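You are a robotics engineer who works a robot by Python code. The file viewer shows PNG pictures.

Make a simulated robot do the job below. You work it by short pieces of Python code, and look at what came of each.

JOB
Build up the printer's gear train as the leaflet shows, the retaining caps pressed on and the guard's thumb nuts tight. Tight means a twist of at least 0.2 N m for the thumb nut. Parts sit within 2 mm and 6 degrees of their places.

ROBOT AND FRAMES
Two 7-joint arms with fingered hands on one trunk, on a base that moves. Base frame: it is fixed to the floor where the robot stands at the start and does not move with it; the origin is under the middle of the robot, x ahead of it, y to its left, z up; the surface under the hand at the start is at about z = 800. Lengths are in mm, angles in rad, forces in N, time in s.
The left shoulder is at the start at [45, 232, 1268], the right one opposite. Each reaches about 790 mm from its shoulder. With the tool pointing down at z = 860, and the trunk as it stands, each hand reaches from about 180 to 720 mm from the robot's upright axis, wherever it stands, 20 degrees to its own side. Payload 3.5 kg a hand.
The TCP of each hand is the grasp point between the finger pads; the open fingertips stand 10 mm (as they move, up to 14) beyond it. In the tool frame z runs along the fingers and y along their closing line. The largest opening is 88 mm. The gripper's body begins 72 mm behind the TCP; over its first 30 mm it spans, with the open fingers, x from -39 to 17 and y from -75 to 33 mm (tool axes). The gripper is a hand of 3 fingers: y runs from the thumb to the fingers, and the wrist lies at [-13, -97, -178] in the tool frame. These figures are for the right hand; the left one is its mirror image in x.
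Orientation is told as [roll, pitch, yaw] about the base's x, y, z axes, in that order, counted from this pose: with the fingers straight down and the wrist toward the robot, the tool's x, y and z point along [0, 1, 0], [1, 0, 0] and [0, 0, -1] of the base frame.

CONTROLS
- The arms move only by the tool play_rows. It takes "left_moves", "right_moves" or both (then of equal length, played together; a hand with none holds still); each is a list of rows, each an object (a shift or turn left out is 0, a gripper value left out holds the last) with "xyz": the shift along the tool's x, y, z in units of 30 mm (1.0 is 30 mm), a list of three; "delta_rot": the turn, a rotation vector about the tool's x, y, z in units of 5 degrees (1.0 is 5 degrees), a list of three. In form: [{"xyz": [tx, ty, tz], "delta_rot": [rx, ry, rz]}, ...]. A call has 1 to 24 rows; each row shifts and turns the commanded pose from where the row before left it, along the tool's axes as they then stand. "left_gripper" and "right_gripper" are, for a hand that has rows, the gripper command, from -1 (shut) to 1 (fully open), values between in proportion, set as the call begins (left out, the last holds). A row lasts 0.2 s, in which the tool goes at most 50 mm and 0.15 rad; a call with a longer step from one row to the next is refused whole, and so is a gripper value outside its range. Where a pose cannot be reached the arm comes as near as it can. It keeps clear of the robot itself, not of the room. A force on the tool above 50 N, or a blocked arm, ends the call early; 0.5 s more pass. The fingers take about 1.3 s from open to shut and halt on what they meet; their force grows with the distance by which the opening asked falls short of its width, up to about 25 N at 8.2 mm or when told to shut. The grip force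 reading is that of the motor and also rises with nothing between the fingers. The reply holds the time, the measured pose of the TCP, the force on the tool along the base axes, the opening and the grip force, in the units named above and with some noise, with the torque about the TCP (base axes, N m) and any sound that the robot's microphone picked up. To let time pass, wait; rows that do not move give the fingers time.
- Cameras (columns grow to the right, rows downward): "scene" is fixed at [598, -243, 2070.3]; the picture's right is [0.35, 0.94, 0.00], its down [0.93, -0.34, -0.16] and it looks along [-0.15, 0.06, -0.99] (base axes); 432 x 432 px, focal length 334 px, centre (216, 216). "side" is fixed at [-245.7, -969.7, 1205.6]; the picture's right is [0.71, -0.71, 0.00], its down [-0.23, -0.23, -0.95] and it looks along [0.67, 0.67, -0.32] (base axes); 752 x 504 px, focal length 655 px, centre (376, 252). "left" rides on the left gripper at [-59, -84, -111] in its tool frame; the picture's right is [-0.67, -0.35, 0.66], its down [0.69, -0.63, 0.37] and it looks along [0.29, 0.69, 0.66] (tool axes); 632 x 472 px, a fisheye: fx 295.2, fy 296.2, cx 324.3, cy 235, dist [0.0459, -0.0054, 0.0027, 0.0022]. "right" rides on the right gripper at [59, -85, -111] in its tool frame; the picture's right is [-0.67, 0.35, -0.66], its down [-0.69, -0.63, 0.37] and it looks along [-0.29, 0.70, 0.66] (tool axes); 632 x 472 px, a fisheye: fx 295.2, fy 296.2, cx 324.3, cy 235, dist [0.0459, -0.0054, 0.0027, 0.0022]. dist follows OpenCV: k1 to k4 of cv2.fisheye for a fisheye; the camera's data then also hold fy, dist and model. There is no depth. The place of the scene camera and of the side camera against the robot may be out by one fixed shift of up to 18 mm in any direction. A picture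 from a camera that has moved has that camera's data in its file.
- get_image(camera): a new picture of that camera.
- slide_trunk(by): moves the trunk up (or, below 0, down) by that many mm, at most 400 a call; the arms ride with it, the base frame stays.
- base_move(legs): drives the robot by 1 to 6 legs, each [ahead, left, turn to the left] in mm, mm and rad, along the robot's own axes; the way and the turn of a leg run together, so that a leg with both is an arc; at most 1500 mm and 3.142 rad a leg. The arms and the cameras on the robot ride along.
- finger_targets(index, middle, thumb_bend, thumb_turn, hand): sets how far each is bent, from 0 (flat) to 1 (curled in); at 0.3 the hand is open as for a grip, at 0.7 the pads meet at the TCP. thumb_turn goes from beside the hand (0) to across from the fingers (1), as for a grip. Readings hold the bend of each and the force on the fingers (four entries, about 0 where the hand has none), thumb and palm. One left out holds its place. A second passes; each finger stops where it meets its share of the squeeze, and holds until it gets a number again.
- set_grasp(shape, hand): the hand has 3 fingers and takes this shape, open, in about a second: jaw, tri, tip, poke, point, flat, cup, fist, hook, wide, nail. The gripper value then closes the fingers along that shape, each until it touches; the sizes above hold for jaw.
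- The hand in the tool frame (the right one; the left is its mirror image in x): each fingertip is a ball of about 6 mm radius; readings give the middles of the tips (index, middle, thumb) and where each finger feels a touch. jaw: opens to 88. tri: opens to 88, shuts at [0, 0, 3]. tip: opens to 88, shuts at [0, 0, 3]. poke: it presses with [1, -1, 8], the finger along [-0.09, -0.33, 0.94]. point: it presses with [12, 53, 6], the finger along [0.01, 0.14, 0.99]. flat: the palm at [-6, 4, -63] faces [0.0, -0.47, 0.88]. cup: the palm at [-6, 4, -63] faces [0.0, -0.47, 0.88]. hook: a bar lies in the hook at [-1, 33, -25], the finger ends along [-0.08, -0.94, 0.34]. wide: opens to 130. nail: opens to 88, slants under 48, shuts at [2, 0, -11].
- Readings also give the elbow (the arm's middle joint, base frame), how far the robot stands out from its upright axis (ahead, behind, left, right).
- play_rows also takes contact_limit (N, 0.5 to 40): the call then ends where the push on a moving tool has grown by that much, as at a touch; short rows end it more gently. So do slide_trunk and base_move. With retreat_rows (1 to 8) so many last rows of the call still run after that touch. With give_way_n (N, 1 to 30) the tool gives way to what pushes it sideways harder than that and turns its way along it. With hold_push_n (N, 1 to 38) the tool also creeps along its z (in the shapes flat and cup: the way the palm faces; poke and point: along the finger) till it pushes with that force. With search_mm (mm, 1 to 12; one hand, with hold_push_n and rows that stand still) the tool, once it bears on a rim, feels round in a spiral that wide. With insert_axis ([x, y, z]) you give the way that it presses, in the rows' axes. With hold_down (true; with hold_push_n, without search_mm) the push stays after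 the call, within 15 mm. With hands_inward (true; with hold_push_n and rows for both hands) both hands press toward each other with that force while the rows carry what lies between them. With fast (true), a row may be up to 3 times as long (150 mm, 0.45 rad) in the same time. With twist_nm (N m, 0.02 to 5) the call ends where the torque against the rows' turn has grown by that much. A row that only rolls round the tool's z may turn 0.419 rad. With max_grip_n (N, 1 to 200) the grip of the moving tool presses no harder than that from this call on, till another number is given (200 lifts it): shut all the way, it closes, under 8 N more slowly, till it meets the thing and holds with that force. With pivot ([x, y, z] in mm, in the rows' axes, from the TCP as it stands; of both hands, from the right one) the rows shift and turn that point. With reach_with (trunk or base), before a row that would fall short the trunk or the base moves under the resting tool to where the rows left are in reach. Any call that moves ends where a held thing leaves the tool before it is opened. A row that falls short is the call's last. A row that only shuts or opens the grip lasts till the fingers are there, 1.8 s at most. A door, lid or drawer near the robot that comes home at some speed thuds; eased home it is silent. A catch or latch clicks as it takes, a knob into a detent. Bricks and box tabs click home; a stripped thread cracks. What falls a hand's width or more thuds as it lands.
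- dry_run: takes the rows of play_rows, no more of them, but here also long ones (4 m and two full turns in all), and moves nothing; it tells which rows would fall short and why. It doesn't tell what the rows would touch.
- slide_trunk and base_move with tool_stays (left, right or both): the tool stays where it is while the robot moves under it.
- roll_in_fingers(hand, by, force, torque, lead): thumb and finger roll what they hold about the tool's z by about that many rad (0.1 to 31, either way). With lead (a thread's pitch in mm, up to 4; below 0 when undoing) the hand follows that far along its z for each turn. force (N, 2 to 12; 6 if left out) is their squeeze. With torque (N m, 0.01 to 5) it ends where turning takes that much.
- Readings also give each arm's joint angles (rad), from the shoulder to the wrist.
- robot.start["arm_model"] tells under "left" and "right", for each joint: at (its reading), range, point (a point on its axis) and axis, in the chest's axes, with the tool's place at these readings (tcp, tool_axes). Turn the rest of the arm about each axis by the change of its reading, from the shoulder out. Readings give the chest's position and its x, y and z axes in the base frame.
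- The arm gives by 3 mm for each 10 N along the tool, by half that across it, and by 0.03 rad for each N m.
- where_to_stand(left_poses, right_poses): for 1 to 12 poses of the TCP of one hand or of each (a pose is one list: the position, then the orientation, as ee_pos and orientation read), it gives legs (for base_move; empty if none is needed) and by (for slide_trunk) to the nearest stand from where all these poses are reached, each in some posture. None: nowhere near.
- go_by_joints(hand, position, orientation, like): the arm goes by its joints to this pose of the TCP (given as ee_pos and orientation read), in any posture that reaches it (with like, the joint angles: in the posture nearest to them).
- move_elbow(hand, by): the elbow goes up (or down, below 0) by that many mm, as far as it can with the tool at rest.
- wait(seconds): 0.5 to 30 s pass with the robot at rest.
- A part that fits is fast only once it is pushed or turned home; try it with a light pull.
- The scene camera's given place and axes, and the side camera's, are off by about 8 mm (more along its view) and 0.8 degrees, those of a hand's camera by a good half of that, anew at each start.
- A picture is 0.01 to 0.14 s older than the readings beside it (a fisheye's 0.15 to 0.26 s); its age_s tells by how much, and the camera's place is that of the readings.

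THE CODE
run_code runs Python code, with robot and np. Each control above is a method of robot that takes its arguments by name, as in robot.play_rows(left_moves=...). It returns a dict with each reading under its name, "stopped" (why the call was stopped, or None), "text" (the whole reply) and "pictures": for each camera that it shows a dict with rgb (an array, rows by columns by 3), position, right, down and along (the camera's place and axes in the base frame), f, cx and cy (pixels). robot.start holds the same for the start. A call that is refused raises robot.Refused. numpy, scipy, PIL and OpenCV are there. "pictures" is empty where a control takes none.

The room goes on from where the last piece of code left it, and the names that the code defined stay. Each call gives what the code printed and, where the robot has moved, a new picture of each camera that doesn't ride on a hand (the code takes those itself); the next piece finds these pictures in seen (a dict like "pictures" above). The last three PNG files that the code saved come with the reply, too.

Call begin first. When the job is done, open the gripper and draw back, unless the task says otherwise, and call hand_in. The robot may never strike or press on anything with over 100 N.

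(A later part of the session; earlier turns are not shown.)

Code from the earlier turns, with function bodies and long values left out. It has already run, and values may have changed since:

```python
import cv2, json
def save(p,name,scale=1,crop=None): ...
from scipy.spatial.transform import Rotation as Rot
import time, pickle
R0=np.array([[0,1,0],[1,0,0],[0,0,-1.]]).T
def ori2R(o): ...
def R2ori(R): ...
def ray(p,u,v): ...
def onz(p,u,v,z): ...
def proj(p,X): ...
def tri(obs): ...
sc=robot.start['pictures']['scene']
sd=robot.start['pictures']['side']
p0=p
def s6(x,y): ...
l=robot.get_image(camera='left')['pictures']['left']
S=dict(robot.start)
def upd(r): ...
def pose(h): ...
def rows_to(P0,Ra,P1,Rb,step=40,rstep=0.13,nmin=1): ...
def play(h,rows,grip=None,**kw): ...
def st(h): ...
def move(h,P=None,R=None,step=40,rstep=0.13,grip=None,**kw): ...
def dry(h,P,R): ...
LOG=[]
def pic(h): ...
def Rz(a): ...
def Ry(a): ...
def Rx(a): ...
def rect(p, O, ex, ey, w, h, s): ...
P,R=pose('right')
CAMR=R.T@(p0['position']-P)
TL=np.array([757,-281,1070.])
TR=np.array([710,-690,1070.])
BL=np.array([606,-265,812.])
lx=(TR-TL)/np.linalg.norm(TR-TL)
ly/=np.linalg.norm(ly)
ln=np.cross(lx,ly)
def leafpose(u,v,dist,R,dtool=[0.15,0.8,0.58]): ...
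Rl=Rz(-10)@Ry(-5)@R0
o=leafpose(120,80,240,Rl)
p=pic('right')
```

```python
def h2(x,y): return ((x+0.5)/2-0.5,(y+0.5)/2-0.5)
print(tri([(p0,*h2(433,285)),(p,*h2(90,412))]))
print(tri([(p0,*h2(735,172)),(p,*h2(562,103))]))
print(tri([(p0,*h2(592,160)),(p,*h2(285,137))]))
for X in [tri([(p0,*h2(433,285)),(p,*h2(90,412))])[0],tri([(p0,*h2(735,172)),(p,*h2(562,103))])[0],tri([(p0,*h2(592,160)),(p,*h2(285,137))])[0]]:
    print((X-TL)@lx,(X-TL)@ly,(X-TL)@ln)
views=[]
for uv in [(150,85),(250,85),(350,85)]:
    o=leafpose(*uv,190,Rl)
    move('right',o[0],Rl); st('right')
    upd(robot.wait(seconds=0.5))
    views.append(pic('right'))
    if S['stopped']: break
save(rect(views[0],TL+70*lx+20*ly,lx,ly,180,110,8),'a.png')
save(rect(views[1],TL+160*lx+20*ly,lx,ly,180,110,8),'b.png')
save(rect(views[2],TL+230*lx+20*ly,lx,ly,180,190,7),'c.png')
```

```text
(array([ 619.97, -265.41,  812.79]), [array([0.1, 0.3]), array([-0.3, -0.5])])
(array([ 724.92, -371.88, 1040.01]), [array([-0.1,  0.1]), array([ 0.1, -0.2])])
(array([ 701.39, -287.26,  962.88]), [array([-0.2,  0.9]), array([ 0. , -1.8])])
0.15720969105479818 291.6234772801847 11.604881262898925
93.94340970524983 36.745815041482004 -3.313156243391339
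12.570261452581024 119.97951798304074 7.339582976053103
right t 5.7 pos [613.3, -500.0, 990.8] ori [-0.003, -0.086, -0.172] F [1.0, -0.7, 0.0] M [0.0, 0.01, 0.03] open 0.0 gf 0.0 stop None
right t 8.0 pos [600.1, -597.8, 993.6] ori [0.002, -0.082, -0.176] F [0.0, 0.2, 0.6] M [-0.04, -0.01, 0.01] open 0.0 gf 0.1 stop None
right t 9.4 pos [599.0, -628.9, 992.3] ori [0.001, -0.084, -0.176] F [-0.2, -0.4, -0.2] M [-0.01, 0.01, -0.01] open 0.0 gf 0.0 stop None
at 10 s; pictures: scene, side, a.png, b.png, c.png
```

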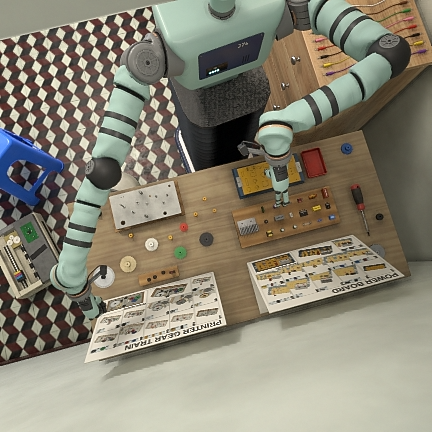

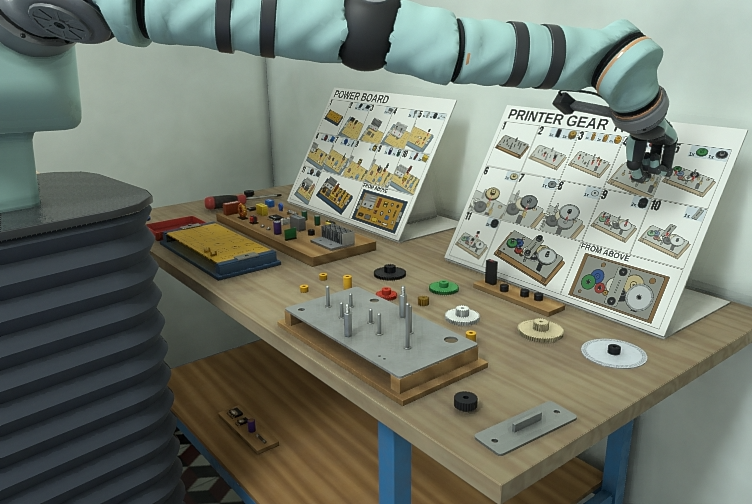

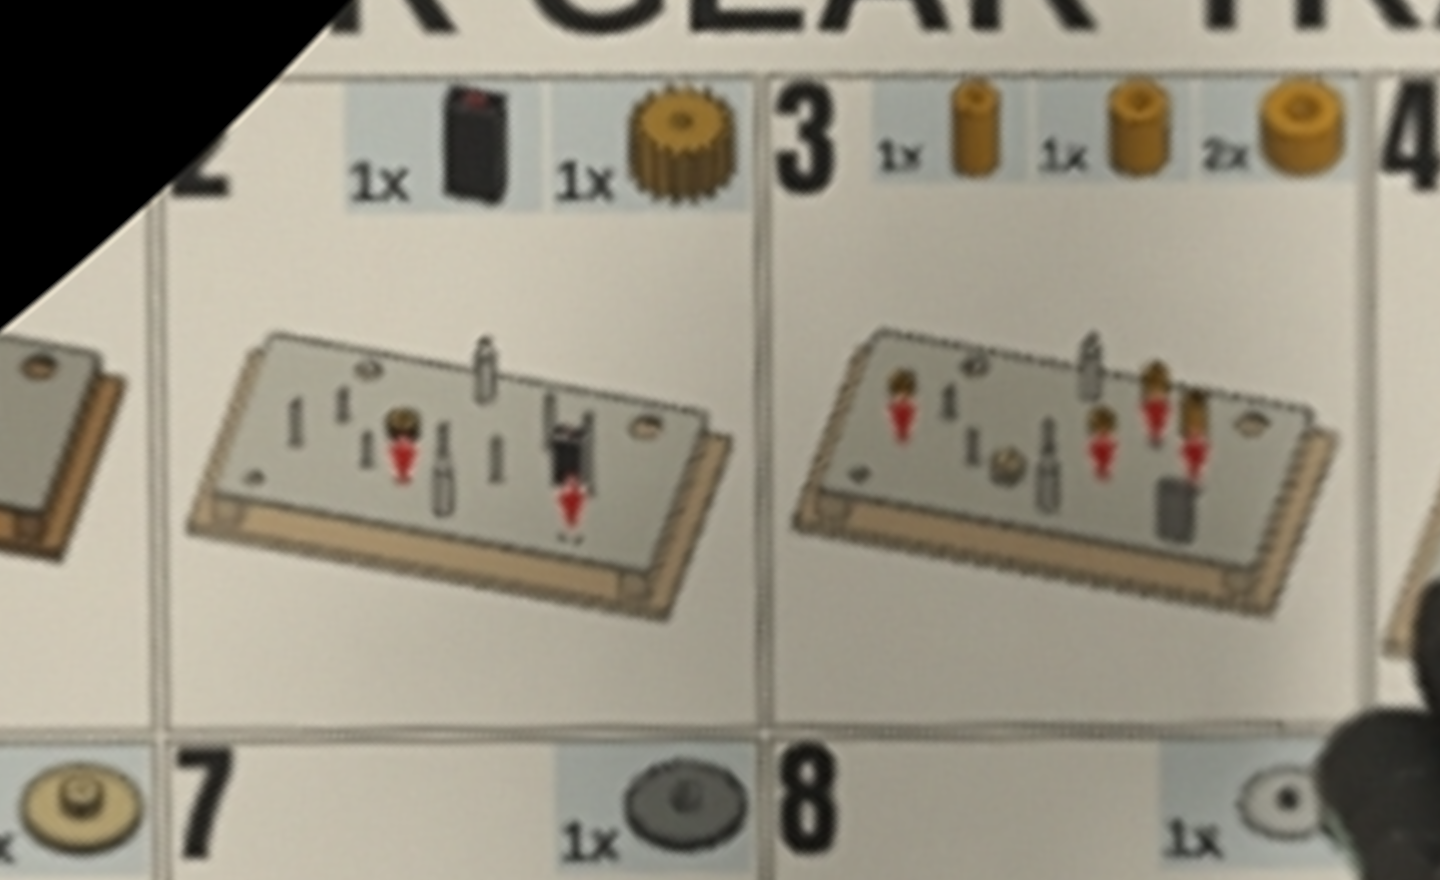

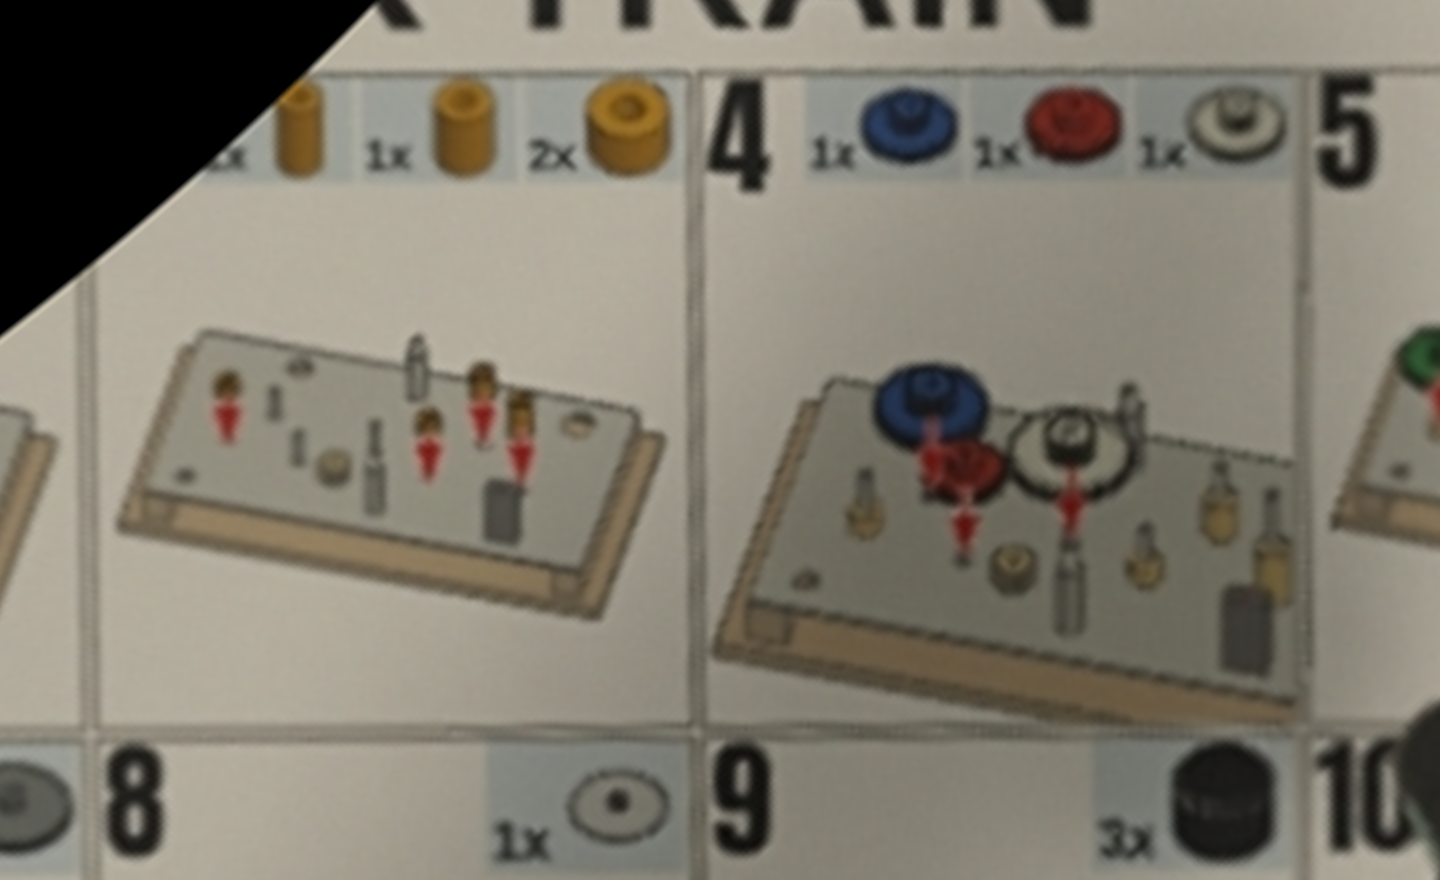

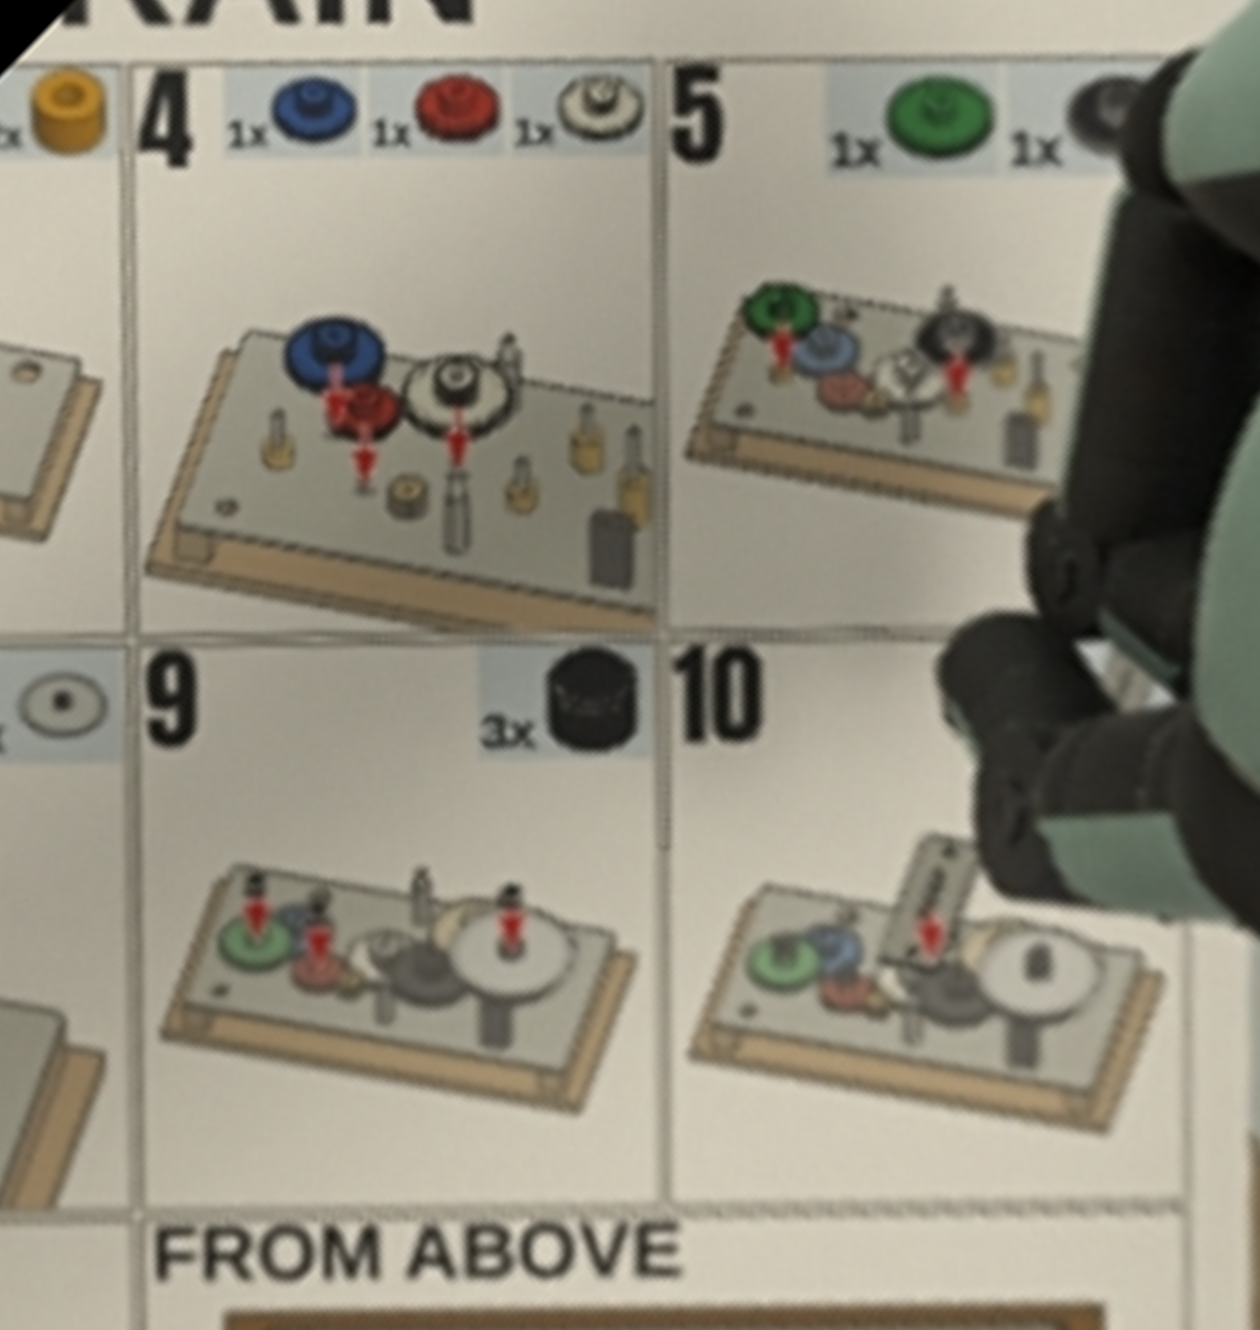

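```python
print(S['text'])
views2=[]
for uv in [(300,190),(160,185),(50,185)]:
    o=leafpose(*uv,190,Rl); print(o[0])
    if uv[0]==300: print(dry('right',o[0],Rl))
    move('right',o[0],Rl); st('right')
    upd(robot.wait(seconds=0.5))
    views2.append(pic('right'))
    if S['stopped']: break
save(rect(views2[0],TL+230*lx+185*ly,lx,ly,180,115,8),'a.png')
save(rect(views2[1],TL+70*lx+115*ly,lx,ly,180,180,7),'b.png')
save(rect(views2[2],TL-10*lx+115*ly,lx,ly,180,180,7),'c.png')
```

```text
time: 10.0
left_ee_pos: [466.4, -24.0, 1166.9]
left_orientation: [0.001, 0.0, 0.002]
left_wrist_force: [-1.2, 0.5, 0.5]
left_mean force: [-0.06, -0.23, -0.04]
left_moment: [-0.03, 0.0, 0.02]
left_opening: 87.5
left_grasp_force: 0.0
left_shape: jaw
left_bend: [0.3, 0.3, 0.3, 0.97]
left_finger forces: [0.0, 0.1, 0.0, 0.1, 0.0, 0.0]
left_fingertips: [[-3.5, 48.6, 2.1], [9.2, 49.7, 3.3], [0.0, -49.4, 1.1]]
left_joint angles: [1.998, 0.658, -1.52, 1.805, 1.808, -1.62, 2.115]
left_elbow: [315.2, 271.3, 1395.5]
right_ee_pos: [598.8, -628.6, 991.3]
right_orientation: [0.002, -0.084, -0.178]
right_wrist_force: [0.4, -0.1, 0.1]
right_mean force: [-0.29, 0.16, 0.15]
right_moment: [0.03, 0.0, 0.0]
right_opening: 0.0
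right_grasp_force: 0.1
right_shape: fist
right_bend: [1.0, 1.0, 0.86, 0.85]
right_finger forces: [0.0, 0.1, 0.0, 0.0, 0.0, 0.0]
right_fingertips: [[4.4, -3.8, -49.1], [-7.4, -5.7, -48.0], [15.7, 15.1, -15.9]]
right_joint angles: [1.068, 0.97, -0.354, 0.225, 1.578, -0.993, -0.346]
right_elbow: [263.1, -436.2, 1207.0]
trunk travel left (down, up): [-318.0, 136.0]
robot x, y, heading: [0.5, 1.3, -0.004]
stands out: [628.0, 230.0, 324.0, 677.0]
chest position: [-10.2, -2.8, 1243.1]
chest axes: [[0.9986, 0.0001, -0.0538], [0.0, 1.0, 0.0017], [0.0538, -0.0017, 0.9985]]
[ 545.68 -642.47  899.88]
every row is in reach
right fingertips at the last pose, as now bent (base frame): [[540.0, -637.0, 950.0], [536.0, -649.0, 949.0], [563.0, -629.0, 919.0]]
right t 11.1 pos [545.5, -642.3, 901.3] ori [0.001, -0.089, -0.177] F [0.1, 0.9, -1.0] M [0.03, 0.0, 0.02] open 0.0 gf 0.0 stop None
[ 564.18 -503.68  904.19]
right t 13.3 pos [565.4, -502.6, 905.0] ori [0.001, -0.088, -0.177] F [1.0, -0.3, 0.4] M [0.0, 0.02, 0.02] open 0.0 gf 0.0 stop None
[ 576.74 -394.39  904.19]
right t 14.9 pos [575.2, -394.4, 904.6] ori [0.0, -0.087, -0.17] F [-0.4, 1.1, 0.1] M [0.0, 0.0, 0.02] open 0.0 gf 0.0 stop None
at 15 s; pictures: scene, side, a.png, b.png, c.png
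```

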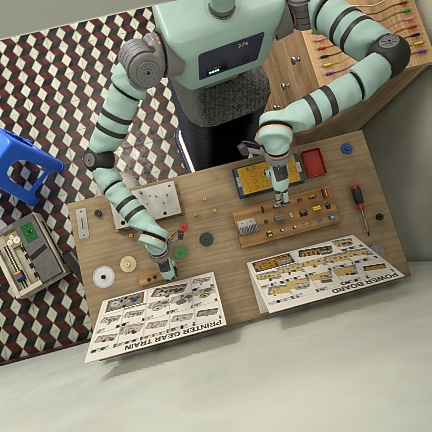

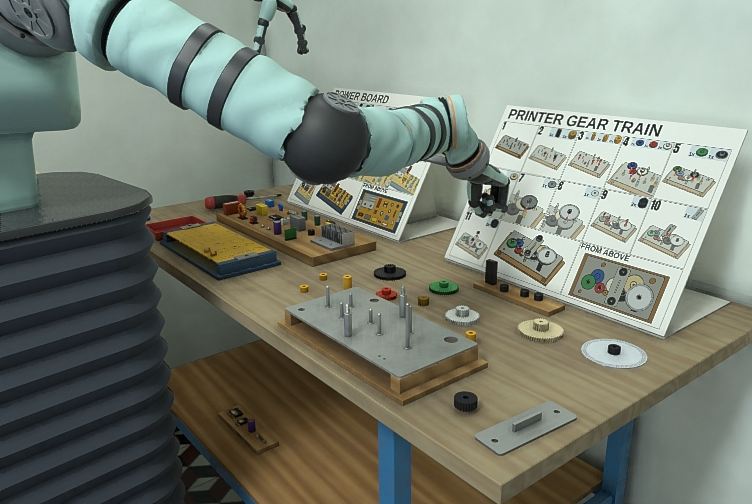

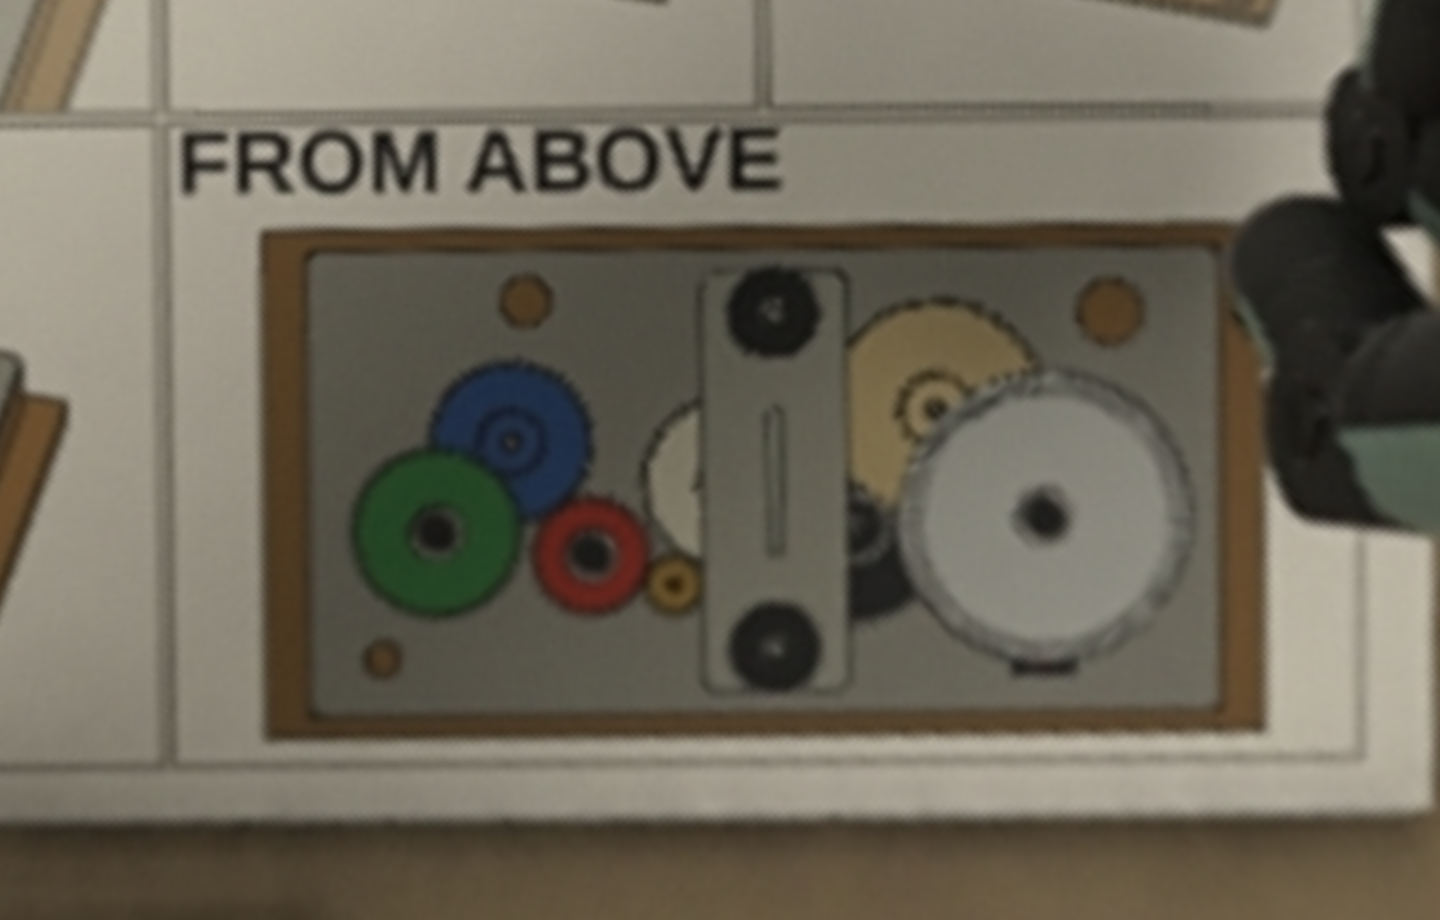

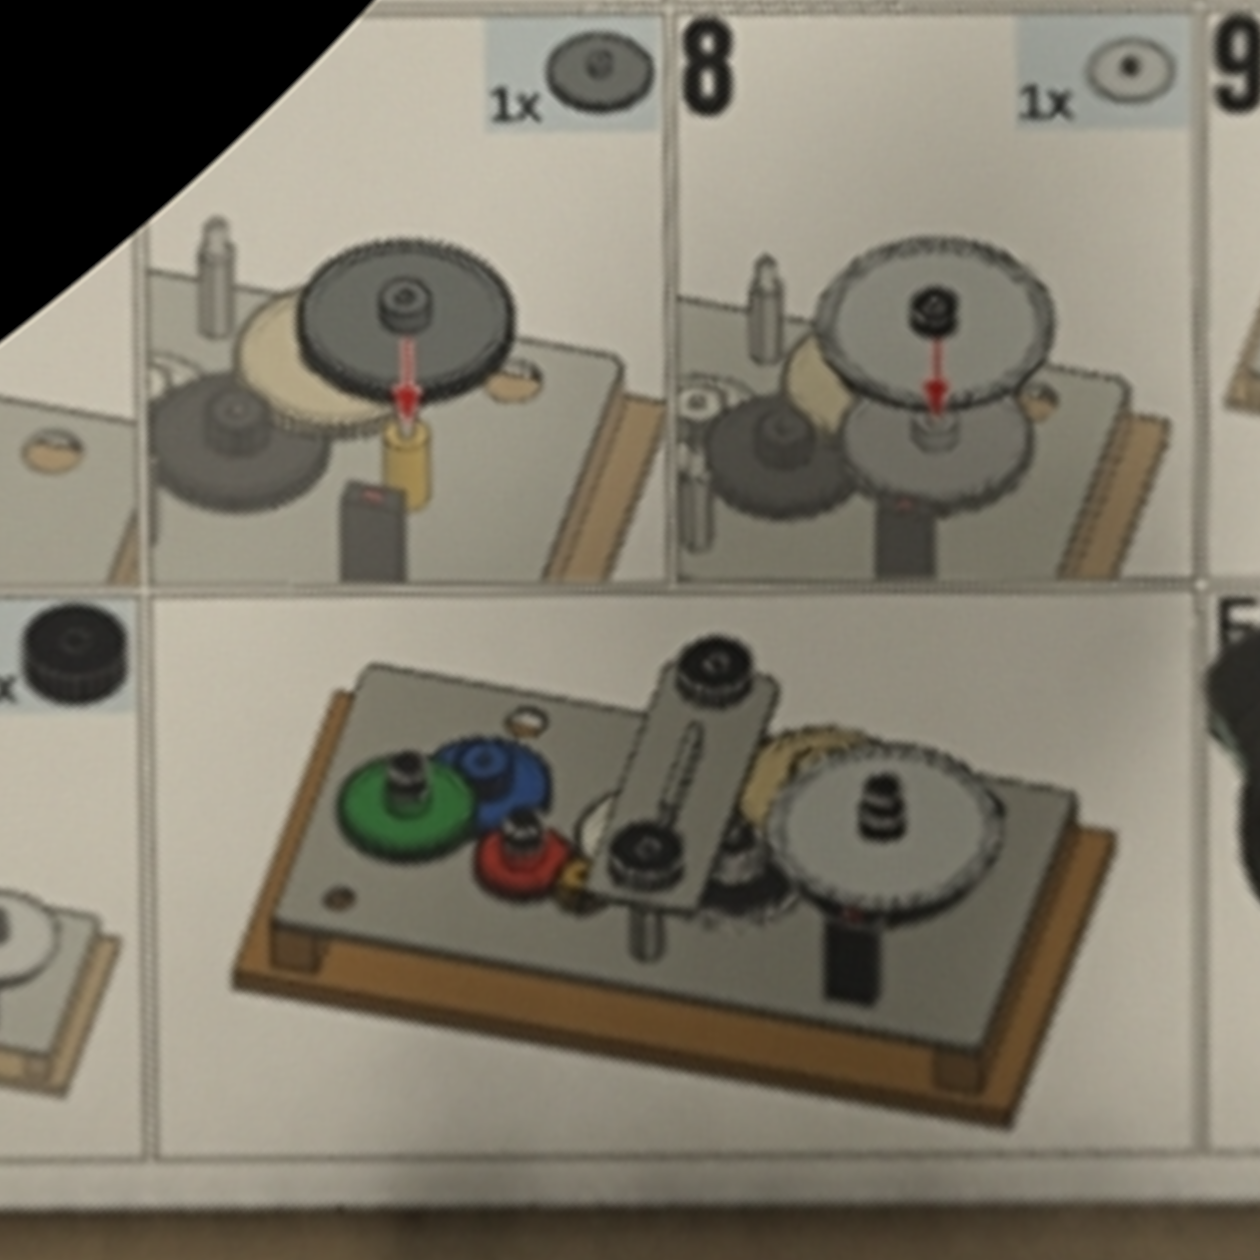

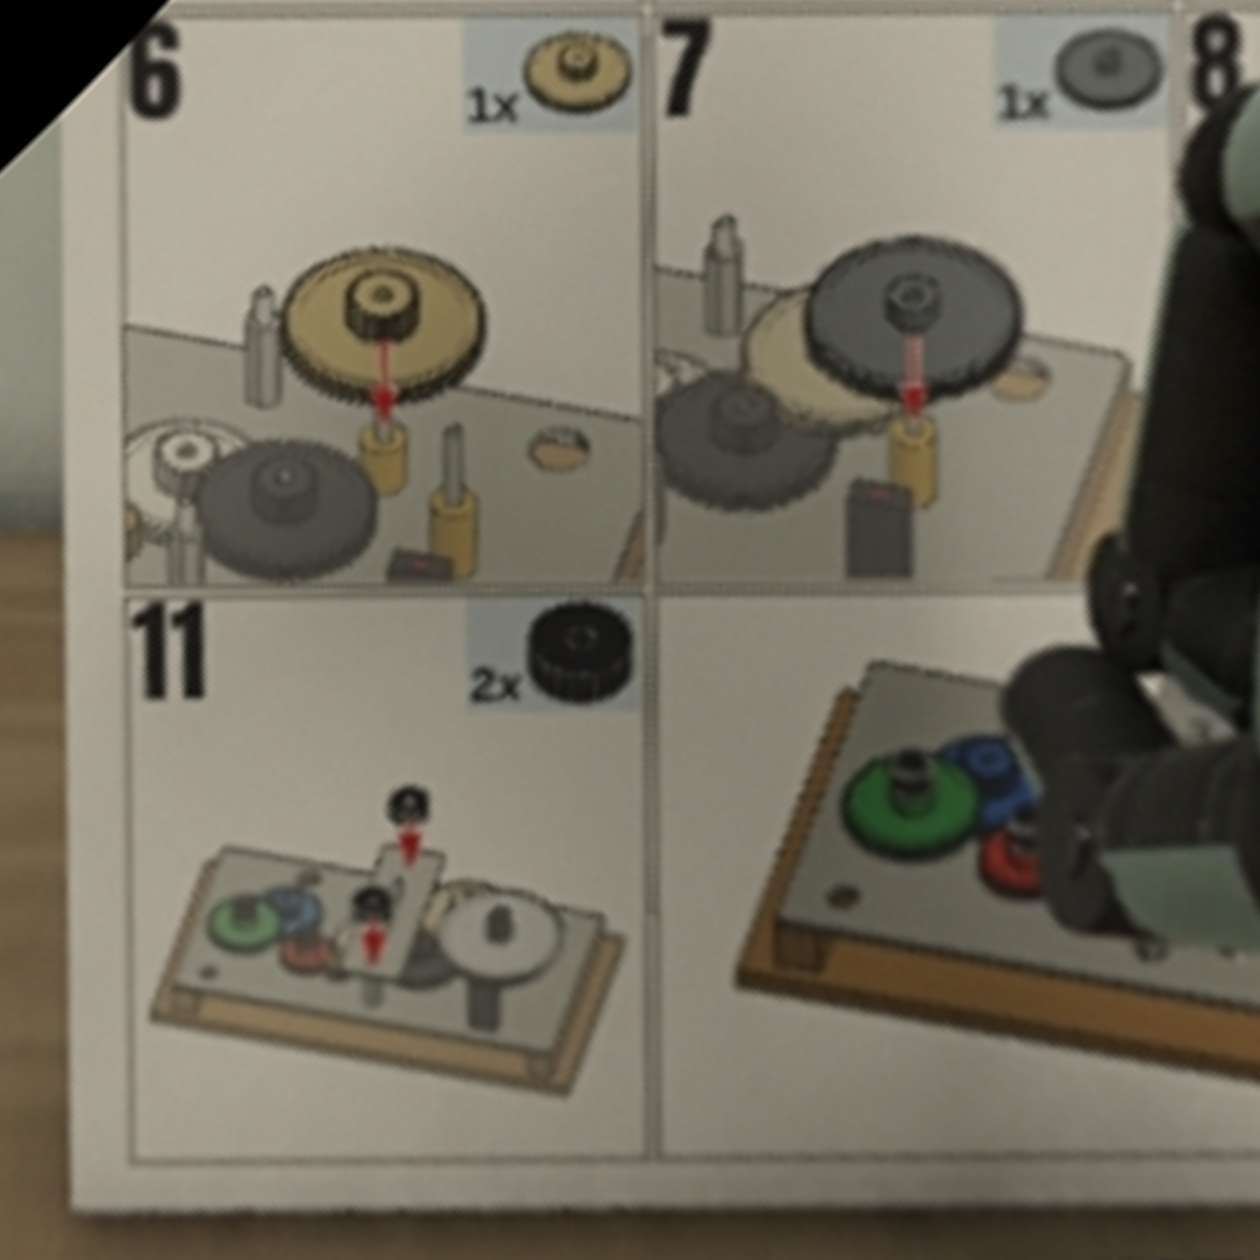

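```python
move('right',[500,-420,980],R0)
move('right',[330,-450,960],R0); st('right')
upd(robot.wait(seconds=0.5))
t0=time.time()
ps=[robot.get_image(camera='right')['pictures']['right'] for i in range(8)]
print(time.time()-t0)
print(np.array([q['position'] for q in ps])); print(np.array([q['along'] for q in ps])*100)
ws=[robot.wait(seconds=0.5) for i in range(8)]
print(np.array([w['right_ee_pos'] for w in ws])); print(np.array([w['right_orientation'] for w in ws])*100)
print(np.array([w['right_joint angles'] for w in ws])*100)
upd(ws[-1])
print(np.std([q['rgb'].astype(float) for q in ps],0).mean())
save(np.mean([q['rgb'] for q in ps],0),'a.png',2)
print(robot.where_to_stand(left_poses=[[744,356,815,0,0,0],[630,412,815,0,0,0],[334,410,815,0,0,0]])['text'])
```

```text
right t 17.8 pos [330.3, -450.6, 960.3] ori [0.004, 0.003, 0.004] F [-0.3, -1.0, -0.6] M [0.02, 0.01, -0.01] open 0.0 gf 0.1 stop None
21.10421323776245
[[ 245.5 -393.7 1072.2]
 [ 245.5 -393.7 1072.2]
 [ 245.5 -393.7 1072.2]
 [ 245.5 -393.7 1072.2]
 [ 245.5 -393.7 1072.2]
 [ 245.5 -393.7 1072.2]
 [ 245.5 -393.7 1072.2]
 [ 245.5 -393.7 1072.2]]
[[ 69.25 -28.1  -66.44]
 [ 69.25 -28.1  -66.44]
 [ 69.25 -28.1  -66.44]
 [ 69.25 -28.1  -66.44]
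 [ 69.25 -28.1  -66.44]
 [ 69.25 -28.1  -66.44]
 [ 69.25 -28.1  -66.44]
 [ 69.25 -28.1  -66.44]]
[[ 330.8 -450.3  960.1]
 [ 330.7 -450.4  960. ]
 [ 330.7 -450.4  960. ]
 [ 330.7 -450.4  960. ]
 [ 330.7 -450.4  960. ]
 [ 330.7 -450.4  960. ]
 [ 330.7 -450.4  960. ]
 [ 330.7 -450.4  960. ]]
[[0.4 0.5 0.2]
 [0.4 0.5 0.2]
 [0.4 0.5 0.2]
 [0.4 0.5 0.2]
 [0.4 0.5 0.2]
 [0.4 0.5 0.2]
 [0.4 0.5 0.2]
 [0.4 0.5 0.2]]
[[-74.  160.   30.2 214.5 113.1 -67.   88.8]
 [-74.  160.   30.2 214.5 113.1 -67.   88.8]
 [-74.  160.   30.2 214.5 113.1 -67.   88.8]
 [-74.  160.   30.2 214.5 113.1 -67.   88.8]
 [-74.  160.   30.2 214.5 113.1 -67.   88.8]
 [-74.  160.   30.2 214.5 113.1 -67.   88.8]
 [-74.  160.   30.2 214.5 113.1 -67.   88.8]
 [-74.  160.   30.2 214.5 113.1 -67.   88.8]]
4.744379768888848
legs: [[0.0, 0.0, -0.262]]
by: -300.0
at 22 s; pictures: scene, side, a.png
```

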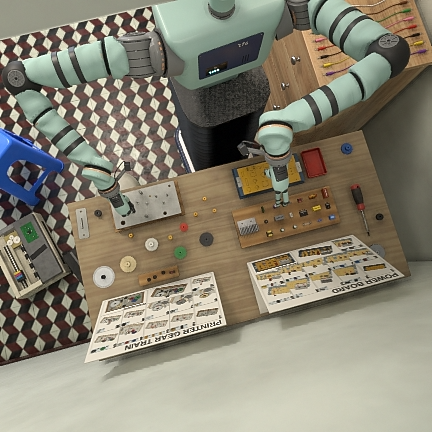

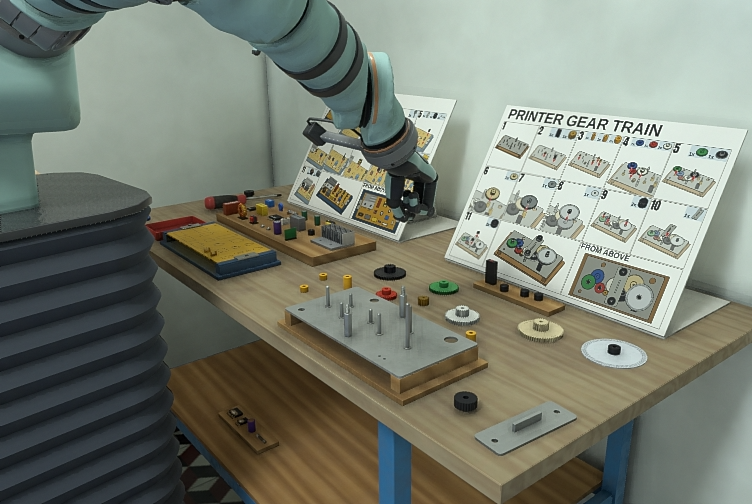

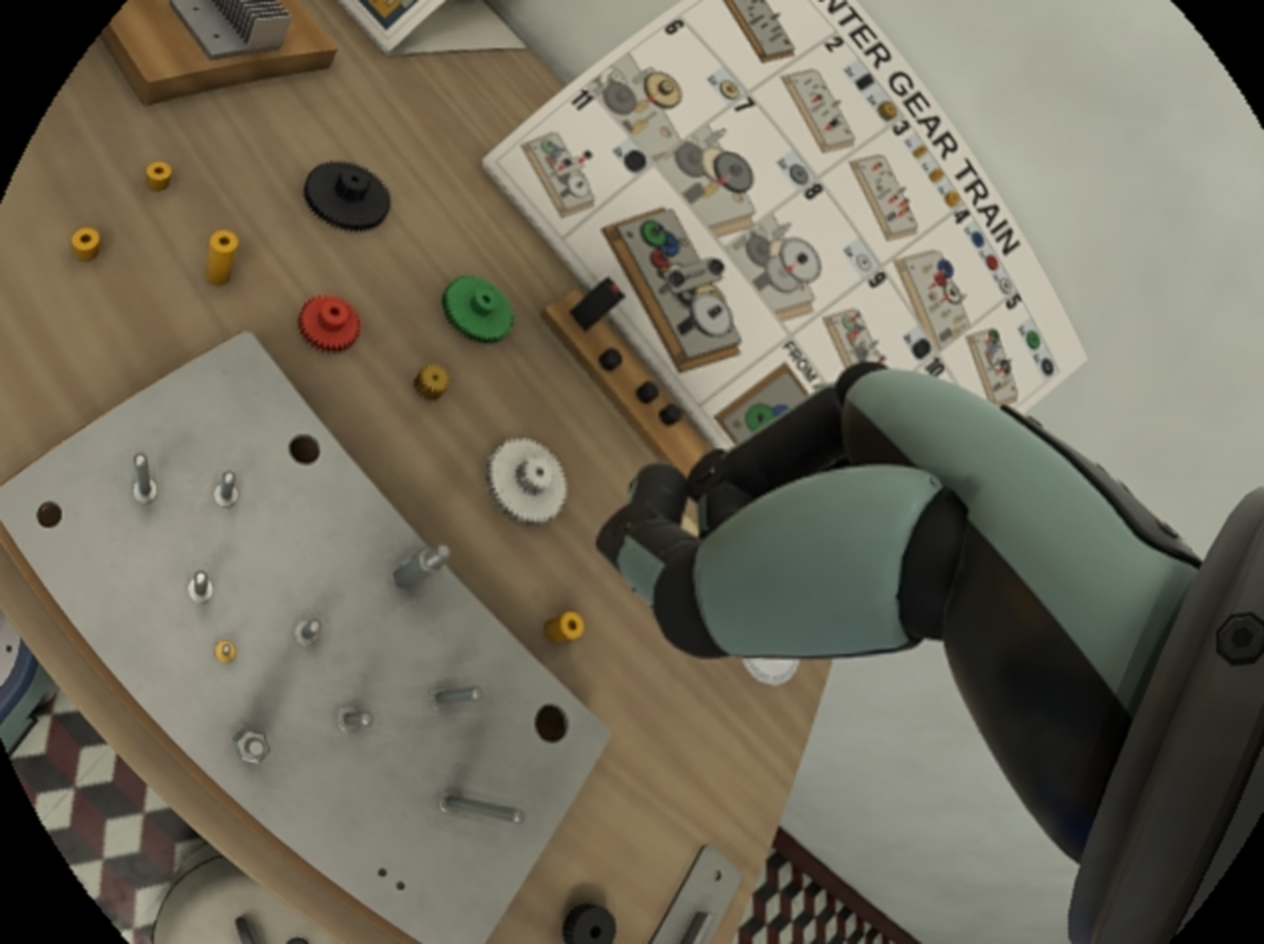

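```python
def pic(h,n=1):
    ps=[robot.get_image(camera=h)['pictures'][h] for i in range(n)]
    p=ps[-1]; p['rgb']=np.mean([q['rgb'] for q in ps],0).round().astype(np.uint8)
    if h in('left','right'):
        p['P'],p['R']=pose(h); p['h']=h; p['tips']=np.array(S[h+'_fingertips']); p['base']=S['robot x, y, heading']
    LOG.append(p); p['id']=len(LOG)-1
    return p
def settle(s=0.5): return upd(robot.wait(seconds=s))
for q in LOG:
    print(q['R'].T@(q['position']-q['P']), q['R'].T@q['along']*100, q['R'].T@q['right']*100)
cal=[pic('right',2)]
poses=[([330,-380,930],Rz(0)@R0),([330,-500,930],Rz(30)@R0),([330,-540,930],Rz(60)@R0),([300,-500,960],Rz(30)@Ry(20)@R0),([380,-440,940],Ry(25)@Rx(10)@R0),([420,-330,940],Ry(20)@R0),([380,-300,940],Rz(-30)@R0),([300,-340,930],Rz(-30)@R0),([250,-440,930],Rz(0)@R0)]
for P,R in poses:
    print(dry('right',P,R).split('\n')[0])
```

```text
[  58.8   -84.51 -110.02] [-28.36  69.49  66.07] [-67.02  34.93 -65.49]
[  59.32  -84.84 -109.78] [-28.36  69.38  66.21] [-67.08  34.99 -65.4 ]
[  58.75  -84.29 -110.14] [-28.62  69.44  66.03] [-67.02  34.75 -65.57]
[  58.72  -84.39 -110.05] [-28.38  69.47  66.1 ] [-66.8   35.13 -65.61]
[  59.42  -83.29 -110.59] [-28.54  69.47  66.02] [-66.76  35.01 -65.7 ]
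[  59.06  -84.14 -110.66] [-28.55  69.5   65.99] [-66.88  34.86 -65.67]
[  59.58  -84.48 -110.24] [-28.63  69.36  66.11] [-66.83  34.99 -65.64]
every row is in reach
every row is in reach
every row is in reach
every row is in reach
every row is in reach
every row is in reach
every row is in reach
every row is in reach
every row is in reach
at 22 s; pictures: scene, side
```

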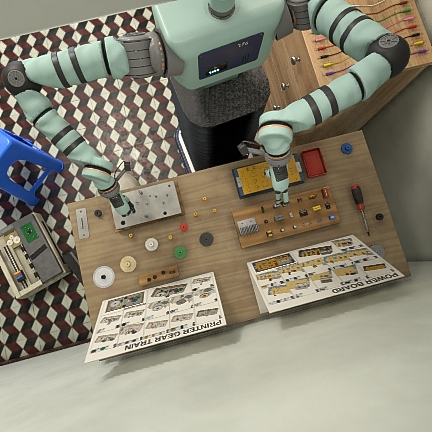

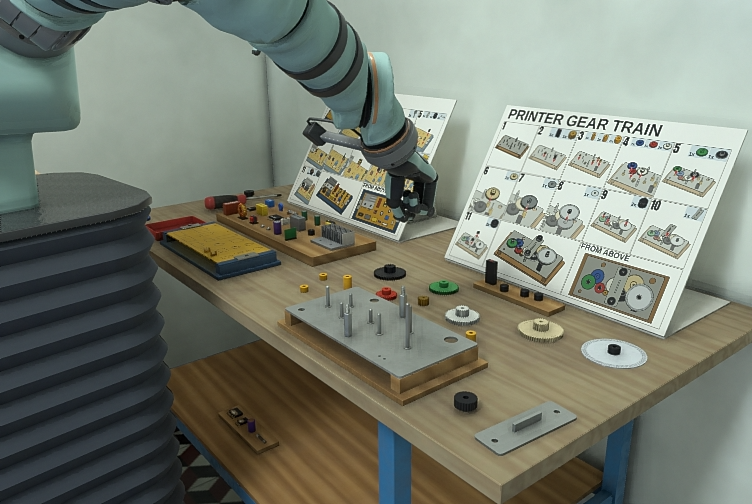

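```python
for P,R in poses:
    r=move('right',P,R)
    if r['stopped']: break
    settle(); st('right'); cal.append(pic('right',2))
def sheet(ims,cols,name,scale=1):
    ims=[np.asarray(i['rgb'] if isinstance(i,dict) else i).astype(np.uint8) for i in ims]
    H=max(i.shape[0] for i in ims);W=max(i.shape[1] for i in ims)
    rows=(len(ims)+cols-1)//cols
    out=np.zeros((rows*H,cols*W,3),np.uint8)
    for k,i in enumerate(ims): out[(k//cols)*H:(k//cols)*H+i.shape[0],(k%cols)*W:(k%cols)*W+i.shape[1]]=i
    save(out,name,scale)
sheet(cal[1:],3,'a.png')
save(cal[2],'b.png',2); save(cal[5],'c.png',2)
```

```text
right t 23.7 pos [331.2, -380.4, 930.5] ori [-0.001, 0.0, 0.003] F [0.4, -0.4, -0.8] M [0.01, 0.0, -0.02] open 0.0 gf 0.0 stop None
right t 26.2 pos [328.3, -500.7, 927.6] ori [0.003, -0.003, 0.521] F [0.3, 0.4, 0.2] M [-0.03, 0.0, 0.02] open 0.0 gf 0.0 stop None
right t 28.1 pos [329.7, -538.9, 932.2] ori [0.002, 0.001, 1.048] F [0.2, -0.6, 0.0] M [-0.02, 0.04, 0.02] open 0.0 gf 0.0 stop None
right t 30.0 pos [300.7, -499.7, 958.7] ori [-0.006, 0.349, 0.521] F [-1.0, 0.5, -1.0] M [-0.02, 0.0, -0.03] open 0.0 gf 0.0 stop None
right t 32.1 pos [381.5, -440.6, 940.4] ori [0.175, 0.439, -0.001] F [-0.5, -0.5, 0.0] M [-0.02, -0.02, -0.03] open 0.0 gf 0.0 stop None
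right t 33.9 pos [417.1, -330.0, 941.5] ori [0.001, 0.345, 0.002] F [0.3, -0.2, -0.8] M [0.01, 0.0, -0.02] open 0.0 gf 0.0 stop None
right t 35.9 pos [380.4, -300.7, 939.4] ori [-0.004, 0.007, -0.524] F [-0.4, 0.7, -0.2] M [0.01, 0.05, 0.03] open 0.0 gf 0.1 stop None
right t 37.8 pos [299.3, -338.5, 929.2] ori [0.003, 0.0, -0.525] F [0.1, 0.3, -0.5] M [0.02, 0.05, 0.0] open 0.0 gf 0.0 stop None
right t 39.8 pos [250.8, -441.3, 931.4] ori [0.0, -0.005, 0.0] F [0.2, 0.4, 0.5] M [-0.02, 0.0, 0.04] open 0.0 gf 0.1 stop None
at 40 s; pictures: scene, side, a.png, b.png, c.png
```

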